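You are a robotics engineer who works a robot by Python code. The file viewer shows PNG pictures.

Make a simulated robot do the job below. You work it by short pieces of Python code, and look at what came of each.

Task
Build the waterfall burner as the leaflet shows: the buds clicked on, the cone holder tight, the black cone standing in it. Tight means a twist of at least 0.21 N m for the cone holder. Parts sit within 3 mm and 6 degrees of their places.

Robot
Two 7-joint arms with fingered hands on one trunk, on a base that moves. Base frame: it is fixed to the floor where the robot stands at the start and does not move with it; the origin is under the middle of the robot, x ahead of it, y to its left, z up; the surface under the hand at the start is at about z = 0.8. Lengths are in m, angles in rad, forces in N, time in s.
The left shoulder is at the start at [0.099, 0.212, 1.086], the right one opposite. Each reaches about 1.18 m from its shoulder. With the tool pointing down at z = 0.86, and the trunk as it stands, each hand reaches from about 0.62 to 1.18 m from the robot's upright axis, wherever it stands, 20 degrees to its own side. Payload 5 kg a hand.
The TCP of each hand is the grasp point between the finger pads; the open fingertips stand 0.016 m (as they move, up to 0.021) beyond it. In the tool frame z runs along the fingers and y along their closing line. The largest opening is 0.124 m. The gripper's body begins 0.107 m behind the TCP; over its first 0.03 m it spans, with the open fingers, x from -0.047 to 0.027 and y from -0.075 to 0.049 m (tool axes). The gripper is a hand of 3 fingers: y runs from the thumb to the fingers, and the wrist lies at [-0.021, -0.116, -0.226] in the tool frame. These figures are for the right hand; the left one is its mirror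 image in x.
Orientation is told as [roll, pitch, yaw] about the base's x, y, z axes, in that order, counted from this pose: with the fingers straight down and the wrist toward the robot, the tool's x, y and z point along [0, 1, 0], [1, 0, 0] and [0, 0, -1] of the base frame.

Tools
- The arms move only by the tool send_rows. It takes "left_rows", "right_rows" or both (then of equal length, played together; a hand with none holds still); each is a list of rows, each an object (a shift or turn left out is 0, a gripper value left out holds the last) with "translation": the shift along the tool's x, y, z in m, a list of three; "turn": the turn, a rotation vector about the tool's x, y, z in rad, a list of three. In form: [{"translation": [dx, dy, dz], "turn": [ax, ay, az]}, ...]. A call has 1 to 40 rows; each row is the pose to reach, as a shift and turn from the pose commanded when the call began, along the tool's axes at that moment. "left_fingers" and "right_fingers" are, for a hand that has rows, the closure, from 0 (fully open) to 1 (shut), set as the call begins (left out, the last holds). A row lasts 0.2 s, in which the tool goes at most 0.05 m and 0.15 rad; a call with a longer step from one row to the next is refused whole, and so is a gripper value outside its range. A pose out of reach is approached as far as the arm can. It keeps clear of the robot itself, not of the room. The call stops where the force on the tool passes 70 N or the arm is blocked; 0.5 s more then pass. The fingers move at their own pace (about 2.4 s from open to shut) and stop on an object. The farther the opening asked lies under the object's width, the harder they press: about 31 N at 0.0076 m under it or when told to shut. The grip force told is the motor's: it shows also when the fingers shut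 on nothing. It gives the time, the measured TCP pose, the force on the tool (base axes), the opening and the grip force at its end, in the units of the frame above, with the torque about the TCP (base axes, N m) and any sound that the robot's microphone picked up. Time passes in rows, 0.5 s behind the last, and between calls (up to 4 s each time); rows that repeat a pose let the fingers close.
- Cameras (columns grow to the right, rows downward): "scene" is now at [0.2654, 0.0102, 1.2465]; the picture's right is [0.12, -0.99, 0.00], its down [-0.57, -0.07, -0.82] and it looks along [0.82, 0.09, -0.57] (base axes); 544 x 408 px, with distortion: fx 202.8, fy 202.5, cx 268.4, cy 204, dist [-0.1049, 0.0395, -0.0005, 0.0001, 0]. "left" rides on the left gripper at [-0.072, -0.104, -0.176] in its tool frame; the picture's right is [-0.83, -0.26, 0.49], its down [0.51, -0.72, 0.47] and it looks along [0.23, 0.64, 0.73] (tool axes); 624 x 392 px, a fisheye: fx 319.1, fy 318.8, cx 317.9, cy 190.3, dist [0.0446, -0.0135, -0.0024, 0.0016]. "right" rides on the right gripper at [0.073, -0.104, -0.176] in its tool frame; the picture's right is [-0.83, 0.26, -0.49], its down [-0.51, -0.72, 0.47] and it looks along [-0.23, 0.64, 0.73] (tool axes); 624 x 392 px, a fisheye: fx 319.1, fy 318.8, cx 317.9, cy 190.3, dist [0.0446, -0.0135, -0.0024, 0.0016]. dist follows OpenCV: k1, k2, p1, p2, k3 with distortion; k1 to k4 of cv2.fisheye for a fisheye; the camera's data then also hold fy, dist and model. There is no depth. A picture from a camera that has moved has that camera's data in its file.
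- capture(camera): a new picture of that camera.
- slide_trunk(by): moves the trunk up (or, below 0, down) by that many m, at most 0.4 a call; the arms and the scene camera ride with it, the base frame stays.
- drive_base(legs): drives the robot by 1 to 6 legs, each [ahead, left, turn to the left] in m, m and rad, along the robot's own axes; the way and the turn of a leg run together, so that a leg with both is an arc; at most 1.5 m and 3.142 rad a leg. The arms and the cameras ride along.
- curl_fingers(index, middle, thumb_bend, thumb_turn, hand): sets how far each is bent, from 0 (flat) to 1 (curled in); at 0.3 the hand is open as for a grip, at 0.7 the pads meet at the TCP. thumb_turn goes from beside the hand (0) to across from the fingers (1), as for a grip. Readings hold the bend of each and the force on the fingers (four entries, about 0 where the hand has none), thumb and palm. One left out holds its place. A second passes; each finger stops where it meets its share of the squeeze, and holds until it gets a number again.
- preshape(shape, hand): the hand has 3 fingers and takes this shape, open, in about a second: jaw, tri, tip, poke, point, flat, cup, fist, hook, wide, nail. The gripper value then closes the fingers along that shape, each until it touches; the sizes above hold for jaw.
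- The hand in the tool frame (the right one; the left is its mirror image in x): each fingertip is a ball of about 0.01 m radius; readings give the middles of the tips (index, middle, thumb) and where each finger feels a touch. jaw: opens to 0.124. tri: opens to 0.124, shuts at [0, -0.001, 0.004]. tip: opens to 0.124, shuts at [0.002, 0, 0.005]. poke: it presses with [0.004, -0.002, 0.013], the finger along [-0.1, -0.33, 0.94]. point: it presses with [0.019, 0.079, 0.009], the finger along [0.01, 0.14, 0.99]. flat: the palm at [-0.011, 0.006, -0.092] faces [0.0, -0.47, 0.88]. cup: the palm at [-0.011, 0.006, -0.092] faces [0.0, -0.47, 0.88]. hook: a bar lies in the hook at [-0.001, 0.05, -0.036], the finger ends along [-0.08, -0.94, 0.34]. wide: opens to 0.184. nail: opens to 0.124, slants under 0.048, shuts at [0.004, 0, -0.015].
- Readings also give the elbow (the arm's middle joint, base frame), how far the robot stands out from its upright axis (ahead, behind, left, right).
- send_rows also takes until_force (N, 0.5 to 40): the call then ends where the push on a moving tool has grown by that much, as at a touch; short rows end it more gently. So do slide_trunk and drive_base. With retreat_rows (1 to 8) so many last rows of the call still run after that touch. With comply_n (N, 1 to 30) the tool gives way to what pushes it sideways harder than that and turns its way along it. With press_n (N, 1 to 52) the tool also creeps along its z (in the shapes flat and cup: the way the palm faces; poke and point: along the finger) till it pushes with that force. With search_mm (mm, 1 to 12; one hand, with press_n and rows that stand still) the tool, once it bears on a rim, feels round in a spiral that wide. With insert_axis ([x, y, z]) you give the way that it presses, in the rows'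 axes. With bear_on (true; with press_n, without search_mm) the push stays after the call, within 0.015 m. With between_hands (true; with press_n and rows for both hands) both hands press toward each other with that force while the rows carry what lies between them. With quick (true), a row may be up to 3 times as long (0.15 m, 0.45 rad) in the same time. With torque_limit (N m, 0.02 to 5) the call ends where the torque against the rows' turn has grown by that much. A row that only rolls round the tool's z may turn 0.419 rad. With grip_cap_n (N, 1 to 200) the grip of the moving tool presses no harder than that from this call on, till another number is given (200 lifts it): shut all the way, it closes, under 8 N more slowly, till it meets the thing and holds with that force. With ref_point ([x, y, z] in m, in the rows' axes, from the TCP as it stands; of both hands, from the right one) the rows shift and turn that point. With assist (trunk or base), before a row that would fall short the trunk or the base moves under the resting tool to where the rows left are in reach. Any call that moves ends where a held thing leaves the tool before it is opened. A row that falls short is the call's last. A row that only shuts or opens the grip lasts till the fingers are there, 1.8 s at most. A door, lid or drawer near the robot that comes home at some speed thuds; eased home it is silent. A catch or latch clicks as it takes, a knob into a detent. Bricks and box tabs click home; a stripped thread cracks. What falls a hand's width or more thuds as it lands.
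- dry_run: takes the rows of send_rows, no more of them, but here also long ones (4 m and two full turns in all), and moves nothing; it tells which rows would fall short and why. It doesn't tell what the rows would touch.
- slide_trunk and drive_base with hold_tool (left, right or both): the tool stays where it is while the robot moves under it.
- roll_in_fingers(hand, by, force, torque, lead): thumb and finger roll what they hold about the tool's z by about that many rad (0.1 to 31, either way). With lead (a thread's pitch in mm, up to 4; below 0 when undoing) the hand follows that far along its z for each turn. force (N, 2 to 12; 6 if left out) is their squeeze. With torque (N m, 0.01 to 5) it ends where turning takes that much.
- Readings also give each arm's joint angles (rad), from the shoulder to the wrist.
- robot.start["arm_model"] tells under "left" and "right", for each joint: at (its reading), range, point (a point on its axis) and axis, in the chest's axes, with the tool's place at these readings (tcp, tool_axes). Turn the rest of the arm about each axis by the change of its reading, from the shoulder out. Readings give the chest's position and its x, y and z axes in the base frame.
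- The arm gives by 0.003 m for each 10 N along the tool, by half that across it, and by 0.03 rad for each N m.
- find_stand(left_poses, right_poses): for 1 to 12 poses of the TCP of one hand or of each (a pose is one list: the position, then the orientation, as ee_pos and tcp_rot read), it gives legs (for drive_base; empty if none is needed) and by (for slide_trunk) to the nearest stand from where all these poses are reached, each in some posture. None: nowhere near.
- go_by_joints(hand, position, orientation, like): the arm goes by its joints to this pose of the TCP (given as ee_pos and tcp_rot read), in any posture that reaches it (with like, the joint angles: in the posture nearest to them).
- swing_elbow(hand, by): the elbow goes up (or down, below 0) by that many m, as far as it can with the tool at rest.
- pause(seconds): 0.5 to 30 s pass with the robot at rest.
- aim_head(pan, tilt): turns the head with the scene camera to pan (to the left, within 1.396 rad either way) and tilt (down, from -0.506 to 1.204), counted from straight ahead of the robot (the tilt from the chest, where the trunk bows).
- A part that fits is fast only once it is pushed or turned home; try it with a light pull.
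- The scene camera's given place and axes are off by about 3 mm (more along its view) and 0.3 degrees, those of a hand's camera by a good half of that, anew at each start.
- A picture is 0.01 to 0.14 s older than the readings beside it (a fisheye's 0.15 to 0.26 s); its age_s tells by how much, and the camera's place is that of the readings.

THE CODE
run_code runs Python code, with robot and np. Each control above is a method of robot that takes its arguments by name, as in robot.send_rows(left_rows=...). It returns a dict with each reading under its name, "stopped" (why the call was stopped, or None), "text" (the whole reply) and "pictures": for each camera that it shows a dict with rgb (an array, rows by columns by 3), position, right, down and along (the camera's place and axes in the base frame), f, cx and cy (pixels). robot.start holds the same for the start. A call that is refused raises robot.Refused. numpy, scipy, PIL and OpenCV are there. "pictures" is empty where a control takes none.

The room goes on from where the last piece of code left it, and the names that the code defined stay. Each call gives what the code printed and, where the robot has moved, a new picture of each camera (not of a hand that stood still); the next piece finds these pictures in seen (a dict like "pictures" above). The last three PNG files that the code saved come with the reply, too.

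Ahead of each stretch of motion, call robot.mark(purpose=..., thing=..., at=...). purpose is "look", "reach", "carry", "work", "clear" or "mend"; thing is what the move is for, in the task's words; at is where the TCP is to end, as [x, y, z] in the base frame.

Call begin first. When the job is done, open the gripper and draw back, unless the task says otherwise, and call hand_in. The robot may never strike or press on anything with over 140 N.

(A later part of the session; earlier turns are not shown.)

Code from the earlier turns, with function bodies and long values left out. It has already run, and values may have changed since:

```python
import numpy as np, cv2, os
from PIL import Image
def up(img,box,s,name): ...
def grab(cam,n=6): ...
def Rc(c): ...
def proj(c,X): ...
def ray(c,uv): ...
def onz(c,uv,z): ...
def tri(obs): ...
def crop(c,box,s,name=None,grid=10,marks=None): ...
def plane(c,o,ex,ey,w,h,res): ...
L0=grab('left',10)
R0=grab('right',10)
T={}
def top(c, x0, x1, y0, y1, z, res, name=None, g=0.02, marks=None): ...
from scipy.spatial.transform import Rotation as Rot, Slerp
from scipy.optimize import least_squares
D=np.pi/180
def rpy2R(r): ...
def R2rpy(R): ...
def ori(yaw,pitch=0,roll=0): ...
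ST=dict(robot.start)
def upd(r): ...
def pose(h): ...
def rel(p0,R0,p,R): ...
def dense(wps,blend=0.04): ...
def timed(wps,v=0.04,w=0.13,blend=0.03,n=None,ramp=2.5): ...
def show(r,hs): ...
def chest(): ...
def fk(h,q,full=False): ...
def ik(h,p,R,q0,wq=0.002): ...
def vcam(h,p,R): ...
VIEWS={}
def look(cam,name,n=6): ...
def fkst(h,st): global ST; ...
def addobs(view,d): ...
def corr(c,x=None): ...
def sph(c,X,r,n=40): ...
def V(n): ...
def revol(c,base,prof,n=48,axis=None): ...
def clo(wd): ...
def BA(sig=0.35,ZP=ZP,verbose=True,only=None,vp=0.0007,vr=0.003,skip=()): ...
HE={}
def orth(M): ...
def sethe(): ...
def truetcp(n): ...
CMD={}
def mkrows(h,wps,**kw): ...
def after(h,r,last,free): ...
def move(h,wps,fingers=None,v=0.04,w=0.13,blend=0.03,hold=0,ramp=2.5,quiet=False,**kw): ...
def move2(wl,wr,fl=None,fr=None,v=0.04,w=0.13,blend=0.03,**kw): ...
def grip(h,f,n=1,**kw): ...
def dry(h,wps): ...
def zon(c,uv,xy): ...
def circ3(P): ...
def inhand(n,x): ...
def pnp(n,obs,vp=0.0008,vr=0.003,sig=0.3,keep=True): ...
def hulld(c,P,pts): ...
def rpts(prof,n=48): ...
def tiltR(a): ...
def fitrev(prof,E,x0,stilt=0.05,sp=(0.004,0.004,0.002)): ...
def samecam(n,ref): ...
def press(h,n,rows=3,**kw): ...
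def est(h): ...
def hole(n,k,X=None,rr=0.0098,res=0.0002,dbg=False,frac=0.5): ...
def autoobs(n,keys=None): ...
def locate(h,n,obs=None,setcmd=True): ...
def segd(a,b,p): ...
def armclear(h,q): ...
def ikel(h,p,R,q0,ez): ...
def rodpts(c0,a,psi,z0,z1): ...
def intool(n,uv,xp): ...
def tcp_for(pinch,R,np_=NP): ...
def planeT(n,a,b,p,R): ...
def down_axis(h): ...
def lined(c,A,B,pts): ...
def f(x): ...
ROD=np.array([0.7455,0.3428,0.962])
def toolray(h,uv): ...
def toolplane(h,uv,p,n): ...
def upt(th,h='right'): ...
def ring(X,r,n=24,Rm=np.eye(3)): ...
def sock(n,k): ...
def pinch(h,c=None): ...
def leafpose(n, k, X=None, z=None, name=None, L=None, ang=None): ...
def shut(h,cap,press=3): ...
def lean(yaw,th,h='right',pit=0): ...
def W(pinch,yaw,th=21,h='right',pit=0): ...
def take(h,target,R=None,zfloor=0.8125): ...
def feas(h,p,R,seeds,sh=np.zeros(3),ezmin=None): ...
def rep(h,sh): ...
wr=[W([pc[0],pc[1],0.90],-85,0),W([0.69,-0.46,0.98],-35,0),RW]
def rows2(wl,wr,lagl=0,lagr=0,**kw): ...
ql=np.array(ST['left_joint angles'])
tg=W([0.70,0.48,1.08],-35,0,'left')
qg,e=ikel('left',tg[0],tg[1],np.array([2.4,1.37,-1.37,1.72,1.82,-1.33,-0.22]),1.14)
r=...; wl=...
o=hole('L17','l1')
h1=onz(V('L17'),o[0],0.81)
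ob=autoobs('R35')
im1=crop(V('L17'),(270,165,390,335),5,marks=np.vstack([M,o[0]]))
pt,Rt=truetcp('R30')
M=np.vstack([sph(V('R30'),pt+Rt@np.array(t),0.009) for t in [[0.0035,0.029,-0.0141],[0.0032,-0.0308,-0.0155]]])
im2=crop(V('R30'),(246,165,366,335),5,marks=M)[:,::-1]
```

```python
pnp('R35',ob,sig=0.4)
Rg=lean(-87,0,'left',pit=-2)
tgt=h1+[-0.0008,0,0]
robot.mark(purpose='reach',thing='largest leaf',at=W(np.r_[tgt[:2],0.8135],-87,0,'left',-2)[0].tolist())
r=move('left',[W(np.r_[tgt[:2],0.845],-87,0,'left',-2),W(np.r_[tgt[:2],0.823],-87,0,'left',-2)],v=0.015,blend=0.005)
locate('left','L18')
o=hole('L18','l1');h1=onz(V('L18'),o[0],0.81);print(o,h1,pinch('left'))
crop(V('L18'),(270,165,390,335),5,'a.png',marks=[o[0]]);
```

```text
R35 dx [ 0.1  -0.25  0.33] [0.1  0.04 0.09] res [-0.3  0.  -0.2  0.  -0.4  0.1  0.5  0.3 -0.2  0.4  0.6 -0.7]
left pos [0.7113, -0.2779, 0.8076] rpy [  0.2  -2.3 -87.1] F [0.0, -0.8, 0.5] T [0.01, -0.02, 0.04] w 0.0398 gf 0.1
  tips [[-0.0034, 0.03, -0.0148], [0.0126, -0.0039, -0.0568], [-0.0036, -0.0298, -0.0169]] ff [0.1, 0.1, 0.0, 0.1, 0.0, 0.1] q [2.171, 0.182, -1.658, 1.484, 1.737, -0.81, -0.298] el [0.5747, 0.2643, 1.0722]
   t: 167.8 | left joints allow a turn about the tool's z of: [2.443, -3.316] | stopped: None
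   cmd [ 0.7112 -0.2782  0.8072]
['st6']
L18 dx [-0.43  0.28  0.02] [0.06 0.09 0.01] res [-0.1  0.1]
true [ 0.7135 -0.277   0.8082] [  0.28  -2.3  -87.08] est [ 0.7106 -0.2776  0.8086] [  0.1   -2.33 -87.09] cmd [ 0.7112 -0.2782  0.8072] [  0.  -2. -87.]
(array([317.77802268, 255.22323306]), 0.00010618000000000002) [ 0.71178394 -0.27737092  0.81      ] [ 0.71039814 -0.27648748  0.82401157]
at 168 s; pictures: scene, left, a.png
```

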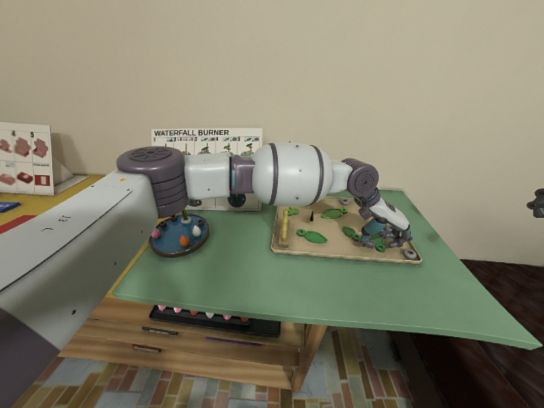

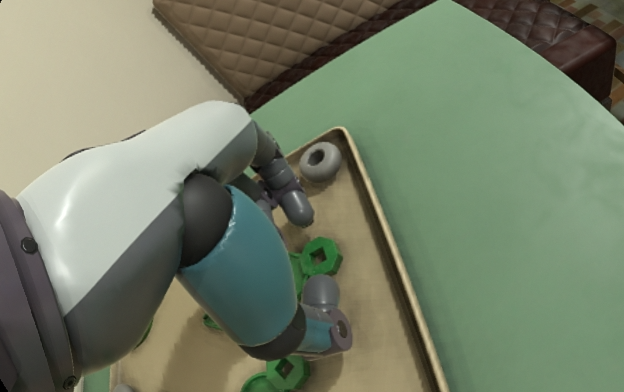

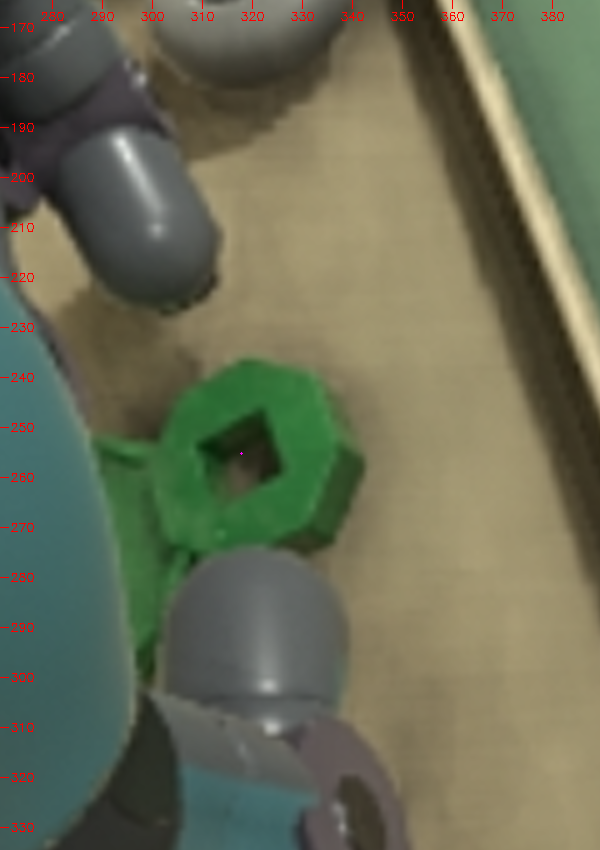

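```python
r=take('left',h1+[-0.0008,0,0],Rg)
if pinch('left',est('left'))[2]<0.817:
    r=shut('left',12)
    look('left','L19',4);look('right','R36',6);samecam('R36','R35')
    p0,Rp=CMD['left']
    robot.mark(purpose='carry',thing='largest leaf',at=[0.741,0.343,0.98])
    r=move('left',[(p0+[0,0,0.025],Rp)],v=0.008,ramp=1.5)
    look('left','L20',4);look('right','R37',6);samecam('R37','R35')
    Image.fromarray(np.hstack([crop(V(n),(270,195,370,315),7) for n in('L19','L20')])).save('a.png')
    Image.fromarray(np.hstack([crop(V(n),(50,80,160,180),7) for n in('R36','R37')])).save('b.png')
```

```text
left pos [0.7109, -0.2786, 0.8001] rpy [  0.2  -1.8 -86.5] F [-0.3, -0.7, 0.9] T [0.07, 0.0, 0.01] w 0.0393 gf 0.1
  tips [[-0.0034, 0.03, -0.0148], [0.0126, -0.0039, -0.0568], [-0.0029, -0.0299, -0.016]] ff [0.1, 0.1, 0.0, 0.0, 1.3, 0.0] q [2.162, 0.175, -1.665, 1.478, 1.719, -0.806, -0.283] el [0.5749, 0.2608, 1.0677]
   t: 169.2 | left_touch: [-, -, [-0.0024, -0.0303, -0.0065]] | left joints allow a turn about the tool's z of: [2.443, -3.316] | stopped in row 4 (left hand): the force on the tool changed by as much as was asked; the commanded pose now lies on the row's line, as far along as the tool got | stopped: stopped in row 4 (left hand): the force on the tool changed by as much as was asked; the commanded pose now lies on the row's line, as far along as the tool got
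   cmd [ 0.7104 -0.2788  0.8   ]
pinch [ 0.7073 -0.2785  0.8158]
left pos [0.7108, -0.2787, 0.8001] rpy [  0.2  -1.9 -86.4] F [-0.1, -0.4, 3.5] T [0.04, 0.03, -0.01] w 0.0212 gf 12.5
  tips [[-0.0053, 0.0195, -0.014], [0.0124, -0.0038, -0.0698], [-0.0035, -0.0232, -0.0164]] ff [9.9, 0.1, 0.0, 0.0, 10.0, 0.0] q [2.162, 0.175, -1.665, 1.48, 1.717, -0.806, -0.281] el [0.5737, 0.2589, 1.0675]
   t: 171.6 | left_mean force: [0.49, 0.39, 4.1] | left_touch: [[-0.0028, 0.012, -0.0097], -, [-0.0006, -0.016, -0.0105]] | right_mean force: [-0.08, 0.28, 0.01] | left joints allow a turn about the tool's z of: [2.443, -3.316] | stopped: None
left pos [0.7107, -0.2793, 0.8234] rpy [  0.2  -1.9 -86.5] F [0.3, 0.6, -0.8] T [-0.01, 0.0, 0.03] w 0.0207 gf 12.1
  tips [[-0.0053, 0.0195, -0.014], [0.0131, -0.0032, -0.0707], [-0.0016, -0.0237, -0.0166]] ff [8.9, 0.0, 0.0, 0.0, 8.7, 0.0] q [2.182, 0.178, -1.641, 1.489, 1.726, -0.836, -0.271] el [0.5768, 0.2619, 1.0811]
   t: 172.9 | left_touch: [[-0.0019, 0.011, -0.009], -, [-0.0017, -0.0144, -0.0104]] | left joints allow a turn about the tool's z of: [2.443, -3.316] | stopped: None
   cmd [ 0.71  -0.279  0.825]
at 173 s; pictures: scene, left, a.png, b.png
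```

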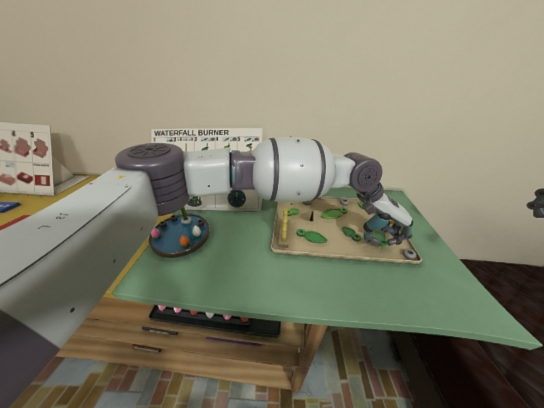

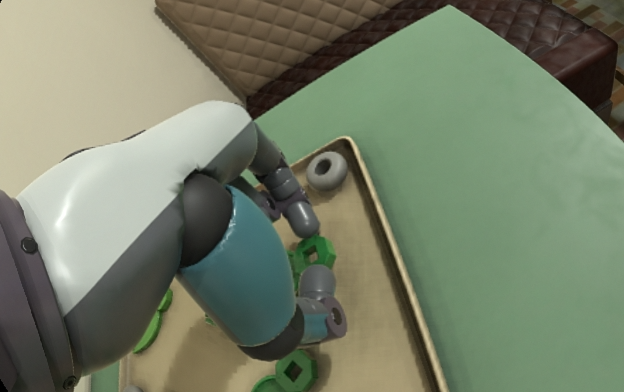

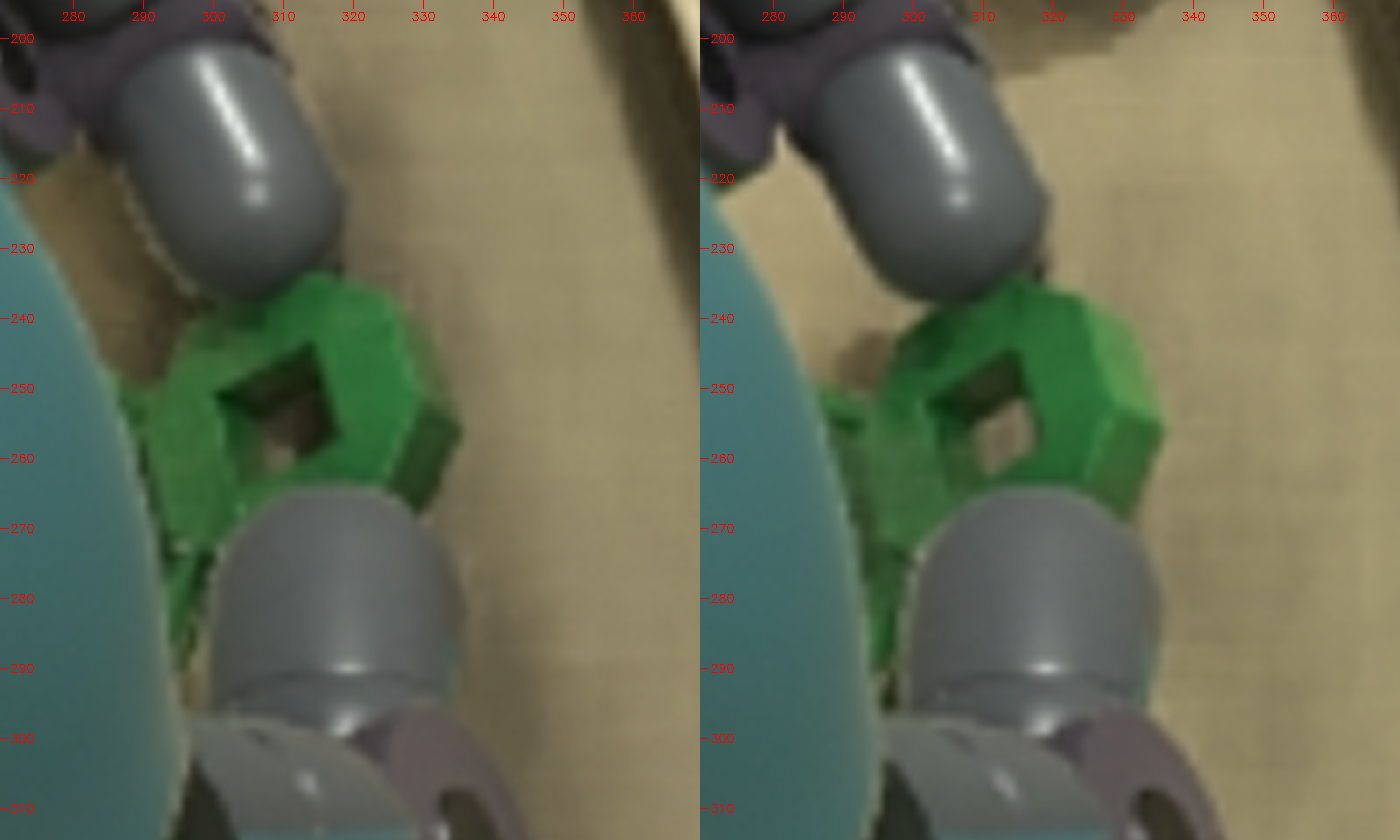

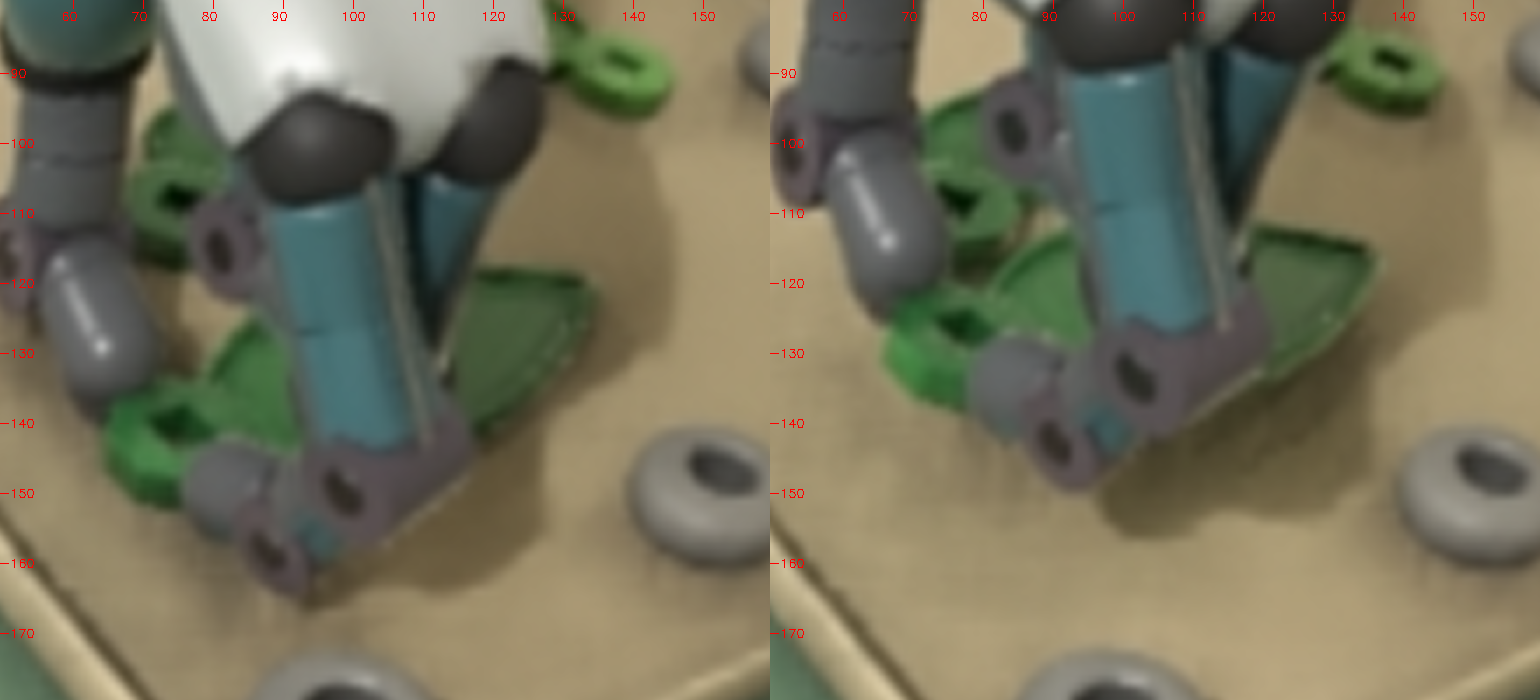

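```python
p0,Rp=CMD['left']
r=move('left',[(p0+[0,0,0.04],Rp)],v=0.012,ramp=1.5)
look('left','L21',4);look('right','R38',6);samecam('R38','R35')
Image.fromarray(np.hstack([crop(V(n),(270,195,370,315),7) for n in('L20','L21')])).save('a.png')
Image.fromarray(np.hstack([crop(V(n),(50,60,160,160),7) for n in('R37','R38')])).save('b.png')
```

```text
left pos [0.7109, -0.2795, 0.863] rpy [  0.2  -1.8 -86.5] F [0.6, 0.1, 0.1] T [0.01, -0.01, -0.02] w 0.0207 gf 12.4
  tips [[-0.0053, 0.0195, -0.014], [0.0131, -0.0032, -0.0707], [-0.0016, -0.0237, -0.0166]] ff [8.9, 0.1, 0.1, 0.1, 8.8, 0.1] q [2.224, 0.178, -1.614, 1.485, 1.765, -0.873, -0.267] el [0.5755, 0.2585, 1.099]
   t: 174.4 | left_touch: [[-0.0032, 0.0124, -0.0095], -, [-0.0008, -0.0152, -0.0096]] | left joints allow a turn about the tool's z of: [2.269, -3.316] | stopped: None
   cmd [ 0.71  -0.279  0.865]
at 174 s; pictures: scene, left, a.png, b.png
```

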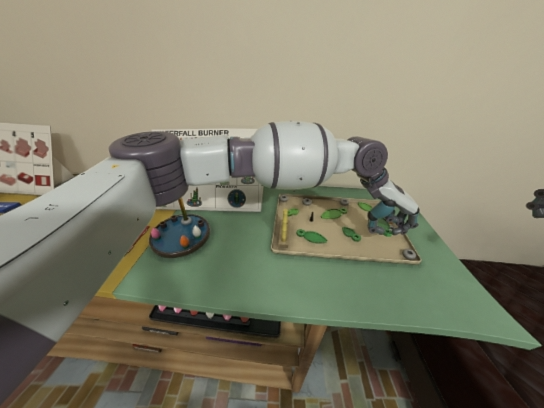

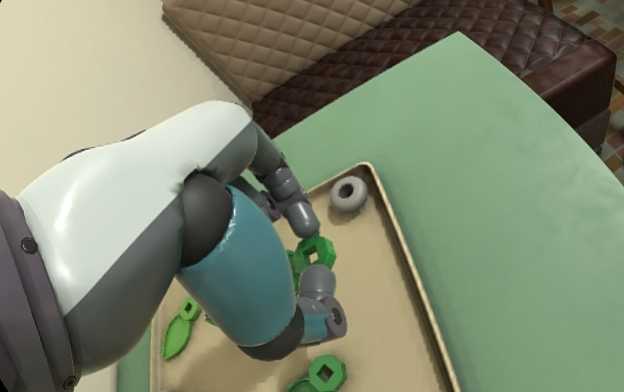

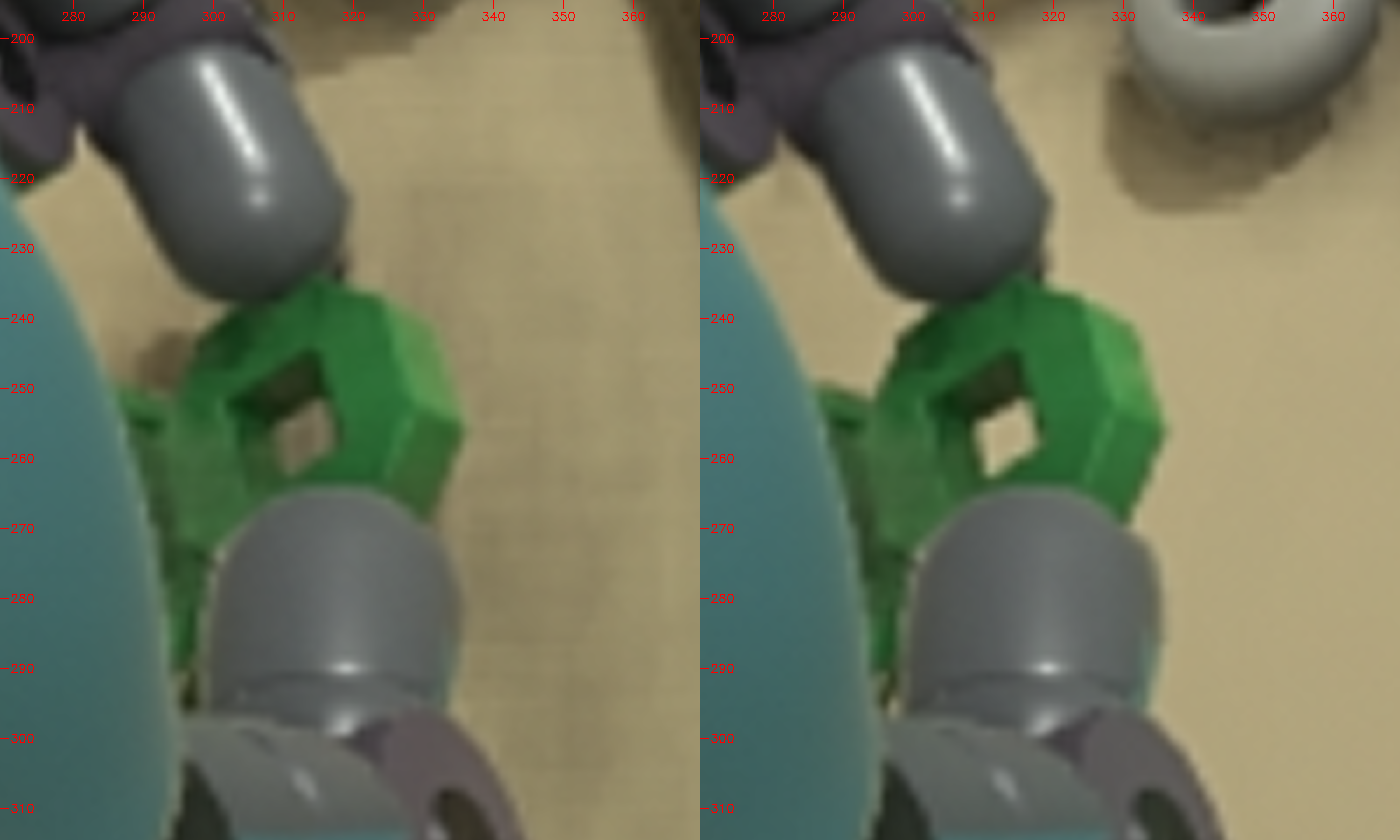

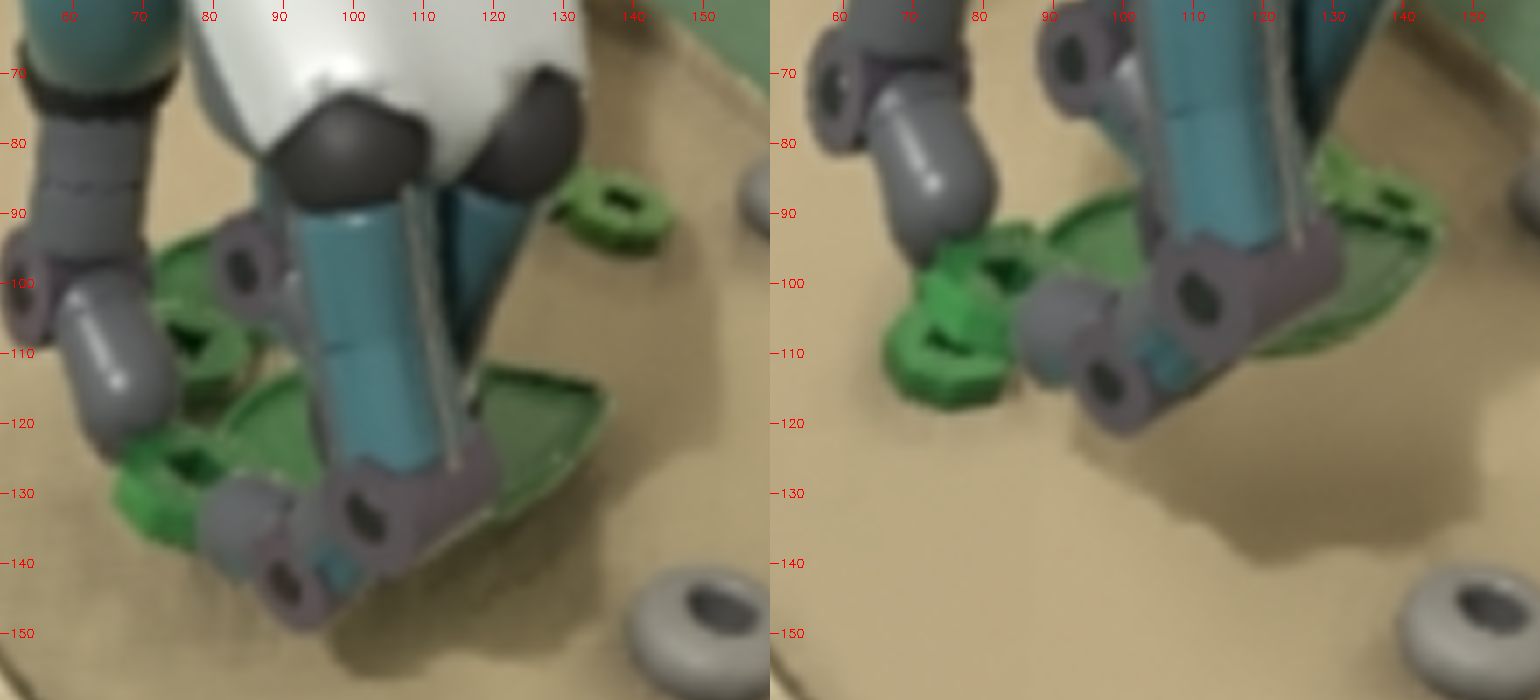

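```python
def tcam(h):
    t,M=HE[h];c=dict(R0 if h=='right' else L0);c['position']=t;c['right'],c['down'],c['along']=M;return c
AP=0.01375;HF=0.0057;HH=0.0053;TH=0.008
LP={'h--':(-HH,-HH,0),'h+-':(HH,-HH,0),'h-+':(-HH,HH,0),'h++':(HH,HH,0),'v1':(-HF,-AP,0),'v2':(-AP,-HF,0),'v3':(-AP,HF,0),'v4':(-HF,AP,0),'b2':(-AP,-HF,-TH),'b3':(-AP,HF,-TH),'b4':(-HF,AP,-TH),'v8':(HF,-AP,0),'v7':(AP,-HF,0),'v6':(AP,HF,0),'g+-':(HH,-HH,-TH),'g--':(-HH,-HH,-TH),'g++':(HH,HH,-TH)}
RL0=np.array([[1,0,0],[0,-1,0],[0,0,-1.]]) # leaf axes in the left tool frame (blade along +x)
def fitleaf(ob,extra=None,z0=-0.0125,sz=0.0007,sr=0.1):
    c=tcam('left');P=np.array([LP[k] for k in ob]);U=np.array(list(ob.values()),float)
    def f(x):
        Rl=RL0@Rot.from_rotvec(x[3:]).as_matrix();r_=[((proj(c,P@Rl.T+x[:3])-U)/0.4).ravel(),[(x[2]-z0)/sz],x[3:]/sr]
        if extra: r_.append(extra(x[:3],Rl))
        return np.concatenate(r_)
    s=least_squares(f,np.r_[-0.003,-0.002,z0,0,0,0],x_scale=[.001]*3+[.03]*3);C=np.linalg.inv(s.jac.T@s.jac)
    print('leaf in tool',s.x[:3].round(4),'roll,sag,yaw',(s.x[3:]/D).round(1),'sd',(np.sqrt(np.diag(C))[3:]/D).round(1),'res',s.fun.round(1))
    return s.x[:3],RL0@Rot.from_rotvec(s.x[3:]).as_matrix()
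ob21={'h--':(315.4,244.5),'h+-':(302.2,252.1),'h-+':(318.1,257.4),'v1':(315.2,234.4),'v2':(324.2,236.8),'v3':(328.9,251.9),'b3':(335.9,255.6),'b2':(330.9,240.5),'g+-':(308.7,255.0),'g--':(316.5,251)}
ob21.pop('g--')
tl,Rl=fitleaf(ob21)
ob19={'h--':(313.8,243.2),'h+-':(300.0,250.8),'h-+':(317.3,256.7),'v1':(315.0,232.9),'v2':(325.0,236),'v3':(329.3,251),'b3':(335.2,255.7)}
fitleaf(ob19)
pe,Re=est('left')
for n,tip,hc in(('R36',(134,121),(75.6,140.3)),('R38',(144.5,92),(83.5,98.3))):
    print(n,zon(V(n),tip,[0.822,-0.272]).round(4),zon(V(n),hc,[0.709,-0.278]).round(4))
print('hole',pe+Re@tl,'axis',Re@Rl[:,0],'up',Re@Rl[:,2])
```

```text
leaf in tool [-0.0007 -0.0022 -0.0115] roll,sag,yaw [ 4.5  5.9 -1.2] sd [1.  0.9 0.6] res [-1.7 -1.5 -0.2 -1.4 -0.3  0.3 -6.2 -2.8  2.   0.5  0.1 -0.6  0.7  1.
  3.   2.7  2.3  1.6  1.4  0.8  1.  -0.2]
leaf in tool [-0.0009 -0.0019 -0.0129] roll,sag,yaw [ 8.2  1.2 -1.4] sd [1.2 1.4 0.7] res [ 1.9 -0.3  2.9 -1.2 -0.2 -1.  -4.8  0.   1.1  1.6 -1.3 -0.5  0.5  1.4
 -0.5  1.4  0.2 -0.3]
R36 [ 0.8222 -0.2723  0.8066] [ 0.7097 -0.2786  0.8113]
R38 [ 0.8228 -0.2729  0.8592] [ 0.7094 -0.2783  0.8738]
hole [ 0.7103352  -0.27732552  0.8750899 ] axis [ 0.9940814   0.04036635 -0.10085994] up [ 0.10253915 -0.0419457   0.99384419]
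at 174 s; pictures: none, as the robot has not moved
```

```python
def WH(hole,R,t): return (np.asarray(hole,float)-R@t,R)
Rr=lean(91.6,-4.5,'left',-2)
pc=pinch('left')
wl=[W([pc[0],pc[1]+0.01,0.97],-80,0,'left',-2),W([0.725,-0.08,1.02],-25,0,'left',-2),W([0.74,0.16,1.02],45,-2,'left',-2),WH([ROD[0],ROD[1]-0.01,1.005],Rr,tl),WH([ROD[0],ROD[1],0.985],Rr,tl)]
rows=mkrows('left',wl,w=0.12,blend=0.03);print(len(rows));t_=robot.dry_run(left_rows=rows)['text'];print(t_)
print(dry('left',[wl[1],wl[2],wl[-1],WH([ROD[0],ROD[1],0.93],Rr,tl),WH([ROD[0],ROD[1],0.91],lean(91.6,20,'left',-2),tl),WH([ROD[0],ROD[1],0.838],lean(91.6,20,'left',-2),tl)]))
if t_.startswith('every'):
    robot.mark(purpose='carry',thing='largest leaf',at=wl[-1][0].tolist())
    r=move('left',wl,w=0.12,blend=0.03)
    look('left','L22')
    crop(V('L22'),(270,195,390,335),7,'a.png',marks=proj(V('L22'),ROD))
```

```text
30
every row is in reach
left fingertips at the last pose, as now bent (base frame): [[0.748, 0.364, 0.987], [0.736, 0.339, 1.045], [0.747, 0.322, 0.988]]
every row is in reach
left fingertips at the last pose, as now bent (base frame): [[0.747, 0.364, 0.842], [0.711, 0.339, 0.889], [0.745, 0.322, 0.841]]
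left pos [0.7425, 0.3461, 0.9731] rpy [ 4.5 -2.3 91.7] F [0.7, 0.7, -0.9] T [0.02, -0.01, -0.05] w 0.0208 gf 11.7
  tips [[-0.0053, 0.0199, -0.0146], [0.0131, -0.0032, -0.0707], [-0.004, -0.023, -0.0166]] ff [9.6, 0.1, 0.0, 0.0, 9.5, 0.0] q [2.698, 0.778, -2.042, 1.728, 1.497, -1.984, 2.361] el [0.427, 0.5257, 1.2524]
   t: 180.7 | left_touch: [[-0.0014, 0.0118, -0.0089], -, [-0.001, -0.0161, -0.0084]] | left joints allow a turn about the tool's z of: [5.061, -0.873] | stopped: None
   cmd [0.7439 0.3453 0.9736]
at 181 s; pictures: scene, left, a.png
```

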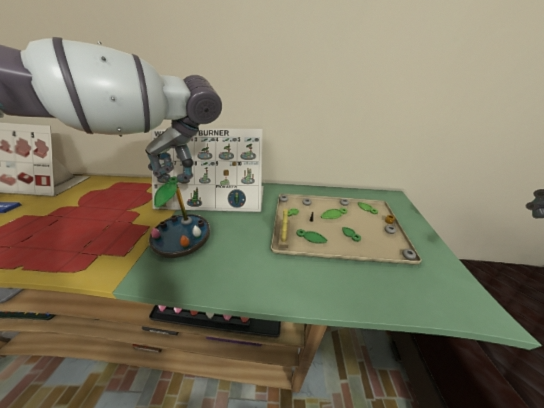

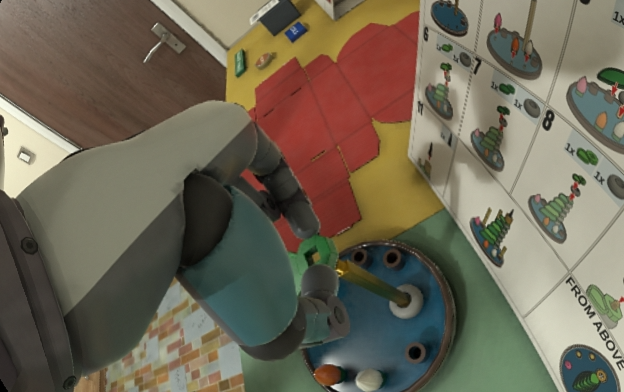

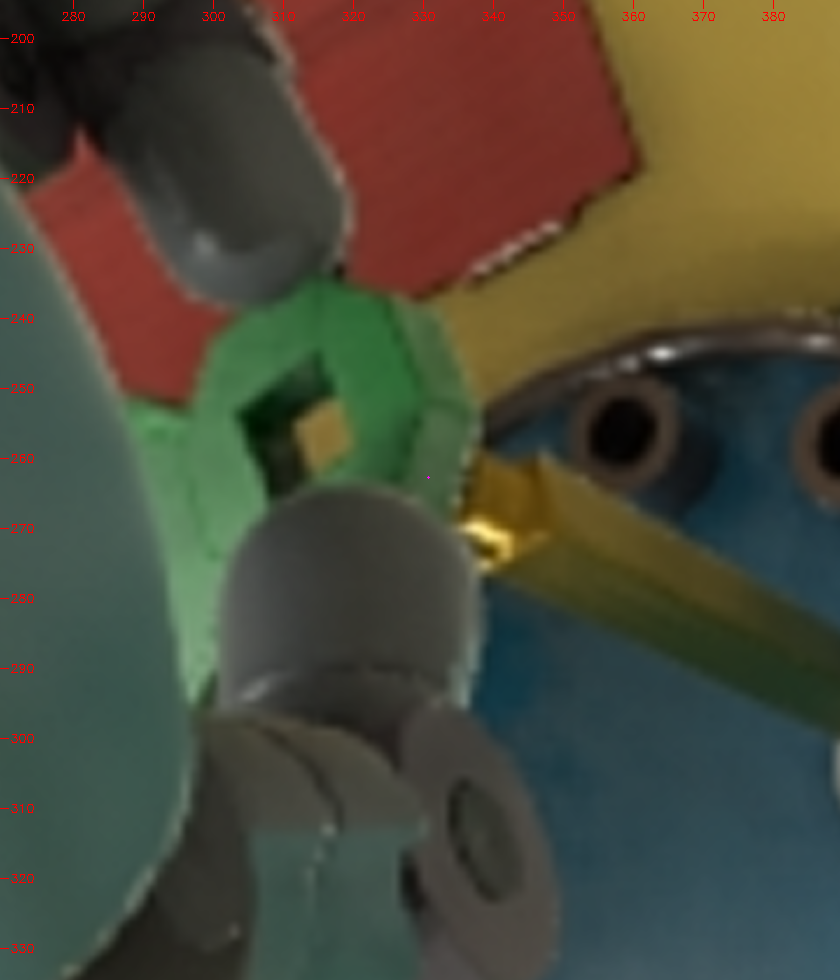

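```python
def locpond(h,n,setcmd=True):
    if n not in VIEWS: look(h,n,6)
    ob={}
    for k in('sockL1','sockL2','sockR'):
        u=proj(V(n),T[k])
        if not(10<u[0]<614 and 10<u[1]<382):continue
        o=sock(n,k)
        if o and 85<o[1]<125 and np.linalg.norm(o[0]-u)<6: ob[k]=o[0]
        else: print('skip',k,o)
    pnp(n,ob,sig=0.3,keep=False)
    p,R=truetcp(n);pe,Re=est(h)
    print('true',p.round(4),(R2rpy(R)/D).round(2),'est',pe.round(4),(R2rpy(Re)/D).round(2),'cmd',CMD[h][0].round(4),(R2rpy(CMD[h][1])/D).round(2))
    if setcmd: CMD[h]=(p,orth(R+Re))
    return p,R
pt,Rt=locpond('left','L22')
S4=look('scene','S4',16);S4['dx']=np.zeros(6)
def leafpts(L,wd):
    s=np.linspace(0,1,12);x=0.012+(L-0.012)*s;y=wd/2*np.sin(np.pi*(0.1+0.9*s))
    return np.vstack([np.c_[x,y,0*x-0.003],np.c_[x,-y,0*x-0.003]])
def drawleaf(c,p,R,L,wd): return proj(c,np.vstack([np.array(list(LP.values())),leafpts(L,wd)])@R.T+p)
M=np.vstack([proj(V('L22'),rodpts(ROD,0.009,0,0.83,0.950)),proj(V('L22'),ROD)])
crop(V('L22'),(285,225,365,290),14,'a.png',marks=M)
crop(V('S4'),(140,155,210,225),14,'b.png',marks=np.vstack([drawleaf(V('S4'),pt+Rt@tl,Rt@Rl,0.113,0.051)[-24:],proj(V('S4'),ROD)]));
```

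```text
L22 dx [-0.3  -0.13  0.27] [0.03 0.16 0.09] res [ 0.1 -0.3 -0.2  0.5  0.  -0.1]
true [0.7412 0.3454 0.9728] [ 4.54 -2.34 91.74] est [0.7422 0.3456 0.9731] [ 4.48 -2.32 91.69] cmd [0.7439 0.3453 0.9736] [ 4.5 -2.  91.6]
at 181 s; pictures: a.png, b.png
```

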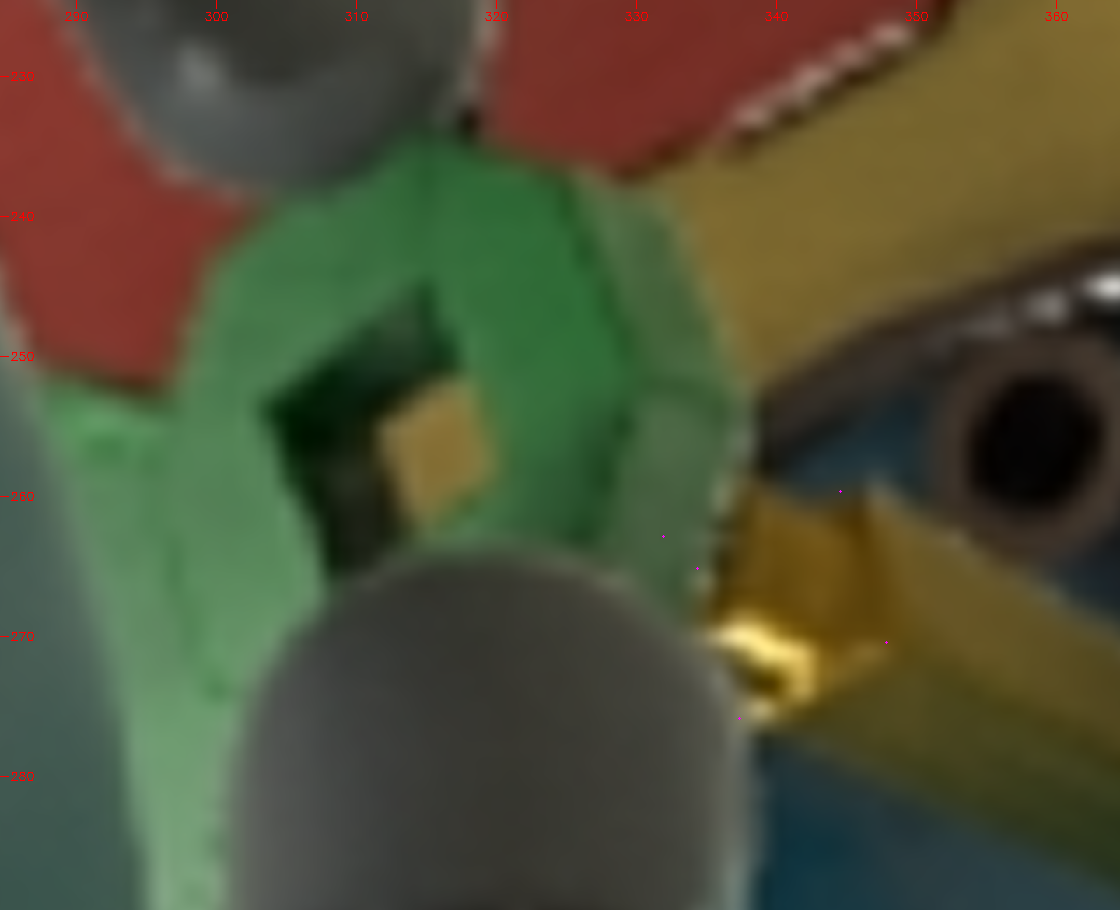

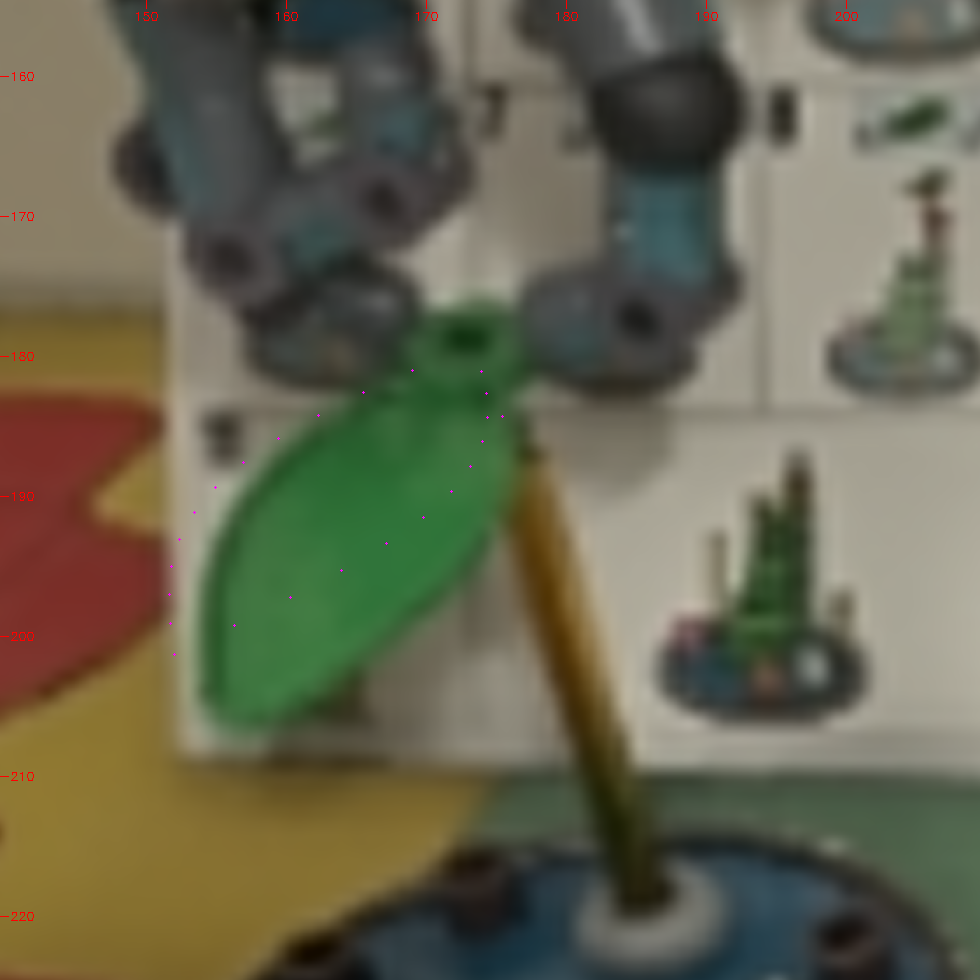

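```python
def sceneextra(n,tip,hc,L,pt,Rt,sig=0.5):
    def ex(t,Rl_):
        u=proj(V(n),np.array([pt+Rt@t,pt+Rt@(t+Rl_@np.array([L,0,-0.004]))]))
        return ((u[1]-u[0])-(np.array(tip)-np.array(hc)))/sig
    return ex
LP['v1']=(-HF-0.001,-AP,0)
ob22={'h--':(315.2,244.8),'h+-':(303.2,253.5),'h-+':(320.2,258),'g+-':(311.3,255.3),'v2':(324.8,237.5),'v3':(330,251.7),'b3':(337.5,253.5),'b2':(332,239.5)}
for ex in(None,sceneextra('S4',(155.3,206),(172.6,178.7),0.112,pt,Rt)):
    tl,Rl=fitleaf(ob22,ex,z0=-0.0112,sr=0.2)
    A=Rt@Rl;print('hole',(pt+Rt@tl).round(4),'dir',np.degrees(np.arctan2(A[1,0],A[0,0])).round(1),'pitch',np.degrees(np.arcsin(A[2,0])).round(1),'roll',np.degrees(np.arcsin(A[2,1])).round(1))
ob21.pop('v1');fitleaf(ob21,z0=-0.0115,sr=0.2);ob19.pop('v1');fitleaf(ob19,sr=0.2)
print(proj(V('S4'),pt+Rt@tl))
```

```text
leaf in tool [-0.0012 -0.0032 -0.0108] roll,sag,yaw [-2.4 10.8  2.1] sd [1.1 0.9 0.6] res [-0.6 -0.7  0.5 -0.7 -0.2  0.9 -0.   0.6 -1.3 -1.9  0.7 -0.   1.   1.6
 -0.3  0.2  0.6 -0.2  0.9  0.2]
hole [0.7433 0.3419 0.9833] dir -176.7 pitch -6.4 roll -4.7
leaf in tool [-0.0013 -0.0032 -0.0108] roll,sag,yaw [-2.6 11.7  2. ] sd [1.1 0.7 0.5] res [-0.7 -0.6  0.8 -0.5 -0.2  1.1  0.6  0.5 -1.6 -1.9  0.4  0.   1.1  1.4
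 -0.3 -0.1  0.5 -0.2  1.   0.2 -0.1 -0.9]
hole [0.7434 0.3418 0.9833] dir -176.8 pitch -7.3 roll -4.8
leaf in tool [-0.0004 -0.002  -0.0111] roll,sag,yaw [ 0.9  6.2 -0.3] sd [1.1 0.9 0.6] res [-3.  -1.4 -1.1 -0.8  0.4  1.   0.3  0.3  0.5 -0.1  0.7 -0.5  1.1  0.9
  1.1  0.5  0.6  0.1  0.5 -0. ]
leaf in tool [-0.0006 -0.0019 -0.0127] roll,sag,yaw [ 3.6 -0.7  0.5] sd [1.8 1.6 0.9] res [-0.2 -0.2  0.4 -0.5  0.7 -0.3 -0.8  1.2 -0.1 -0.2  0.1  0.1 -0.3  0.3
 -0.1  0. ]
[173.55509282 178.21147885]
at 181 s; pictures: none, as the robot has not moved
```

```python
ADES=Rot.from_euler('z',180.5,degrees=True).as_matrix()
def align(h,tl,Rl,z,k=(0.75,1,1),xy=None):
    p,R=CMD[h];A=R@Rl;rv=Rot.from_matrix(A.T@ADES).as_rotvec()*np.array(k);An=A@Rot.from_rotvec(rv).as_matrix();Rn=An@Rl.T
    return WH(np.r_[(ROD[:2] if xy is None else xy),z],Rn,tl)
w1=align('left',tl,Rl,0.975);w2=(w1[0]+[0,0,-0.0135],w1[1]);print(R2rpy(w1[1])/D)
robot.mark(purpose='carry',thing='largest leaf',at=(w1[0]+[0,0,-0.13]).tolist())
r=move('left',[w1],v=0.01,w=0.06,ramp=1)
r=move('left',[w2],v=0.005,ramp=1,until_force=3)
pt,Rt=locpond('left','L23')
M=np.vstack([proj(V('L23'),rodpts(ROD,0.009,0,0.83,0.950)),proj(V('L23'),ROD)])
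crop(V('L23'),(285,225,365,290),14,'a.png',marks=M);
```

```text
[11.72295467  1.488423   88.85248769]
left pos [0.7419, 0.3459, 0.9649] rpy [12.   1.6 89.1] F [0.0, 0.2, -0.4] T [-0.01, -0.01, -0.02] w 0.0204 gf 12.4
  tips [[-0.0053, 0.0199, -0.0146], [0.0131, -0.0032, -0.0707], [-0.0018, -0.023, -0.0163]] ff [9.9, 0.1, 0.1, 0.0, 10.0, 0.1] q [2.667, 0.77, -2.025, 1.651, 1.557, -1.991, 2.213] el [0.431, 0.524, 1.2417]
   t: 182.0 | left_touch: [[-0.0006, 0.0121, -0.0078], -, [0.0004, -0.0155, -0.0069]] | left joints allow a turn about the tool's z of: [4.363, -1.047] | stopped: None
   cmd [0.7421 0.3458 0.9646]
left pos [0.7443, 0.3461, 0.9515] rpy [12.   1.5 89. ] F [-0.8, 0.2, -1.2] T [-0.01, 0.0, 0.02] w 0.0204 gf 12.3
  tips [[-0.0053, 0.0199, -0.0146], [0.0131, -0.0032, -0.0707], [-0.0018, -0.023, -0.0163]] ff [10.0, 0.1, 0.1, 0.1, 9.9, 0.1] q [2.649, 0.771, -2.026, 1.655, 1.546, -1.981, 2.222] el [0.4321, 0.5228, 1.2347]
   t: 183.1 | left_touch: [[-0.0011, 0.0122, -0.0077], -, [0.0001, -0.0156, -0.0072]] | left joints allow a turn about the tool's z of: [4.363, -1.047] | stopped: None
   cmd [0.7421 0.3458 0.9511]
L23 dx [-0.04 -0.12  0.51] [0.02 0.06 0.08] res [ 0.1 -0.1 -0.1  0.4 -0.  -0.2]
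true [0.7421 0.3459 0.9518] [11.99  1.57 89.  ] est [0.7436 0.3457 0.9517] [12.06  1.55 89.  ] cmd [0.7421 0.3458 0.9511] [11.72  1.49 88.85]
at 183 s; pictures: scene, left, a.png
```

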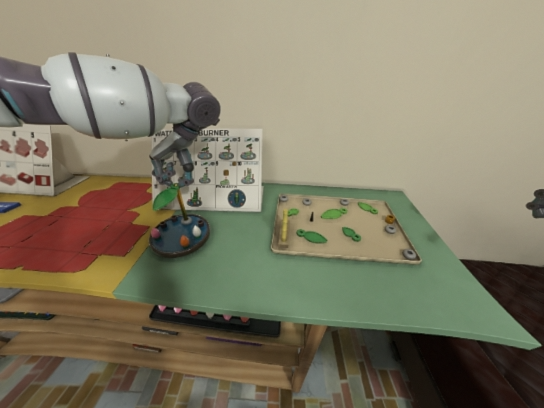

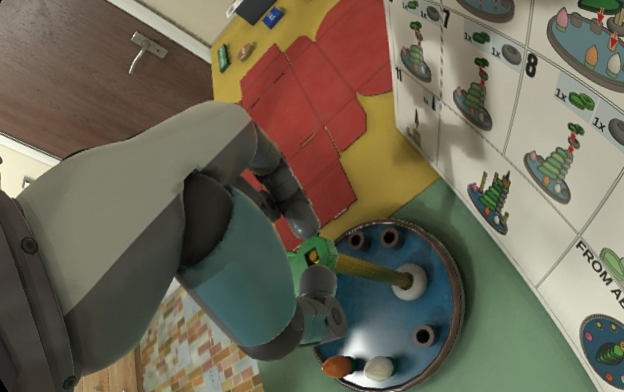

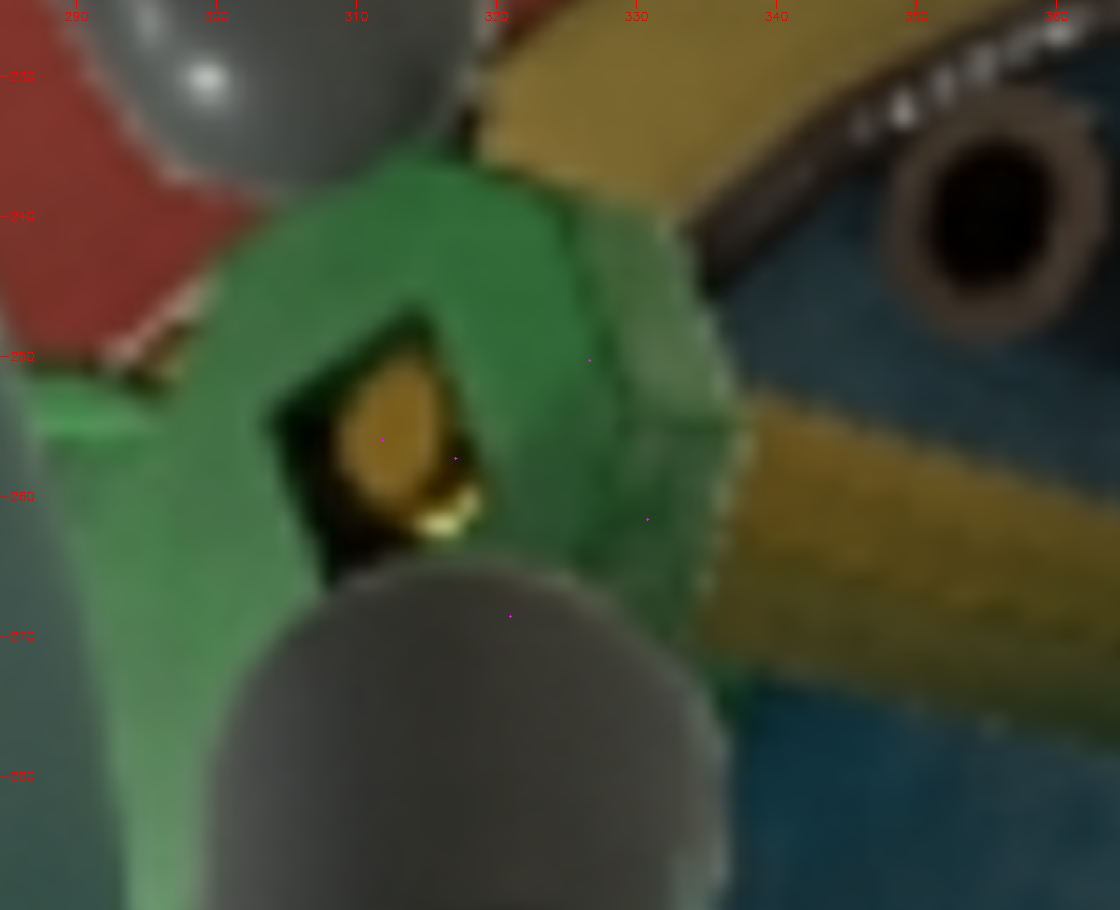

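```python
p0,Rp=CMD['left'];d=np.array([0.0,0.0005,0])
r=move('left',[(p0+d+[0,0,-0.002],Rp),(p0+d+[0,0,-0.015],Rp)],v=0.003,blend=0.001,ramp=1,until_force=3.5)
look('left','L24');S5=look('scene','S5',12);S5['dx']=np.zeros(6)
crop(V('L24'),(275,215,365,290),12,'a.png')
crop(V('S5'),(140,155,210,225),12,'b.png');
```

```text
left pos [0.7444, 0.3459, 0.9497] rpy [12.   1.5 89. ] F [0.6, -2.4, -0.6] T [0.03, -0.02, 0.03] w 0.0203 gf 12.0
  tips [[-0.0053, 0.0199, -0.0146], [0.0131, -0.0032, -0.0707], [-0.0039, -0.0237, -0.0158]] ff [8.5, 0.0, 0.0, 0.1, 11.9, 0.0] q [2.644, 0.771, -2.023, 1.656, 1.543, -1.979, 2.225] el [0.4376, 0.5199, 1.2335]
   t: 184.4 | left_touch: [[-0.0008, 0.0107, -0.0075], -, [0.0001, -0.0158, -0.0069]] | left joints allow a turn about the tool's z of: [4.363, -1.047] | stopped in row 4 (left hand): the force on the tool changed by as much as was asked; the commanded pose now lies on the row's line, as far along as the tool got | stopped: stopped in row 4 (left hand): the force on the tool changed by as much as was asked; the commanded pose now lies on the row's line, as far along as the tool got
   cmd [0.7439 0.3449 0.9498]
at 184 s; pictures: scene, a.png, b.png
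```

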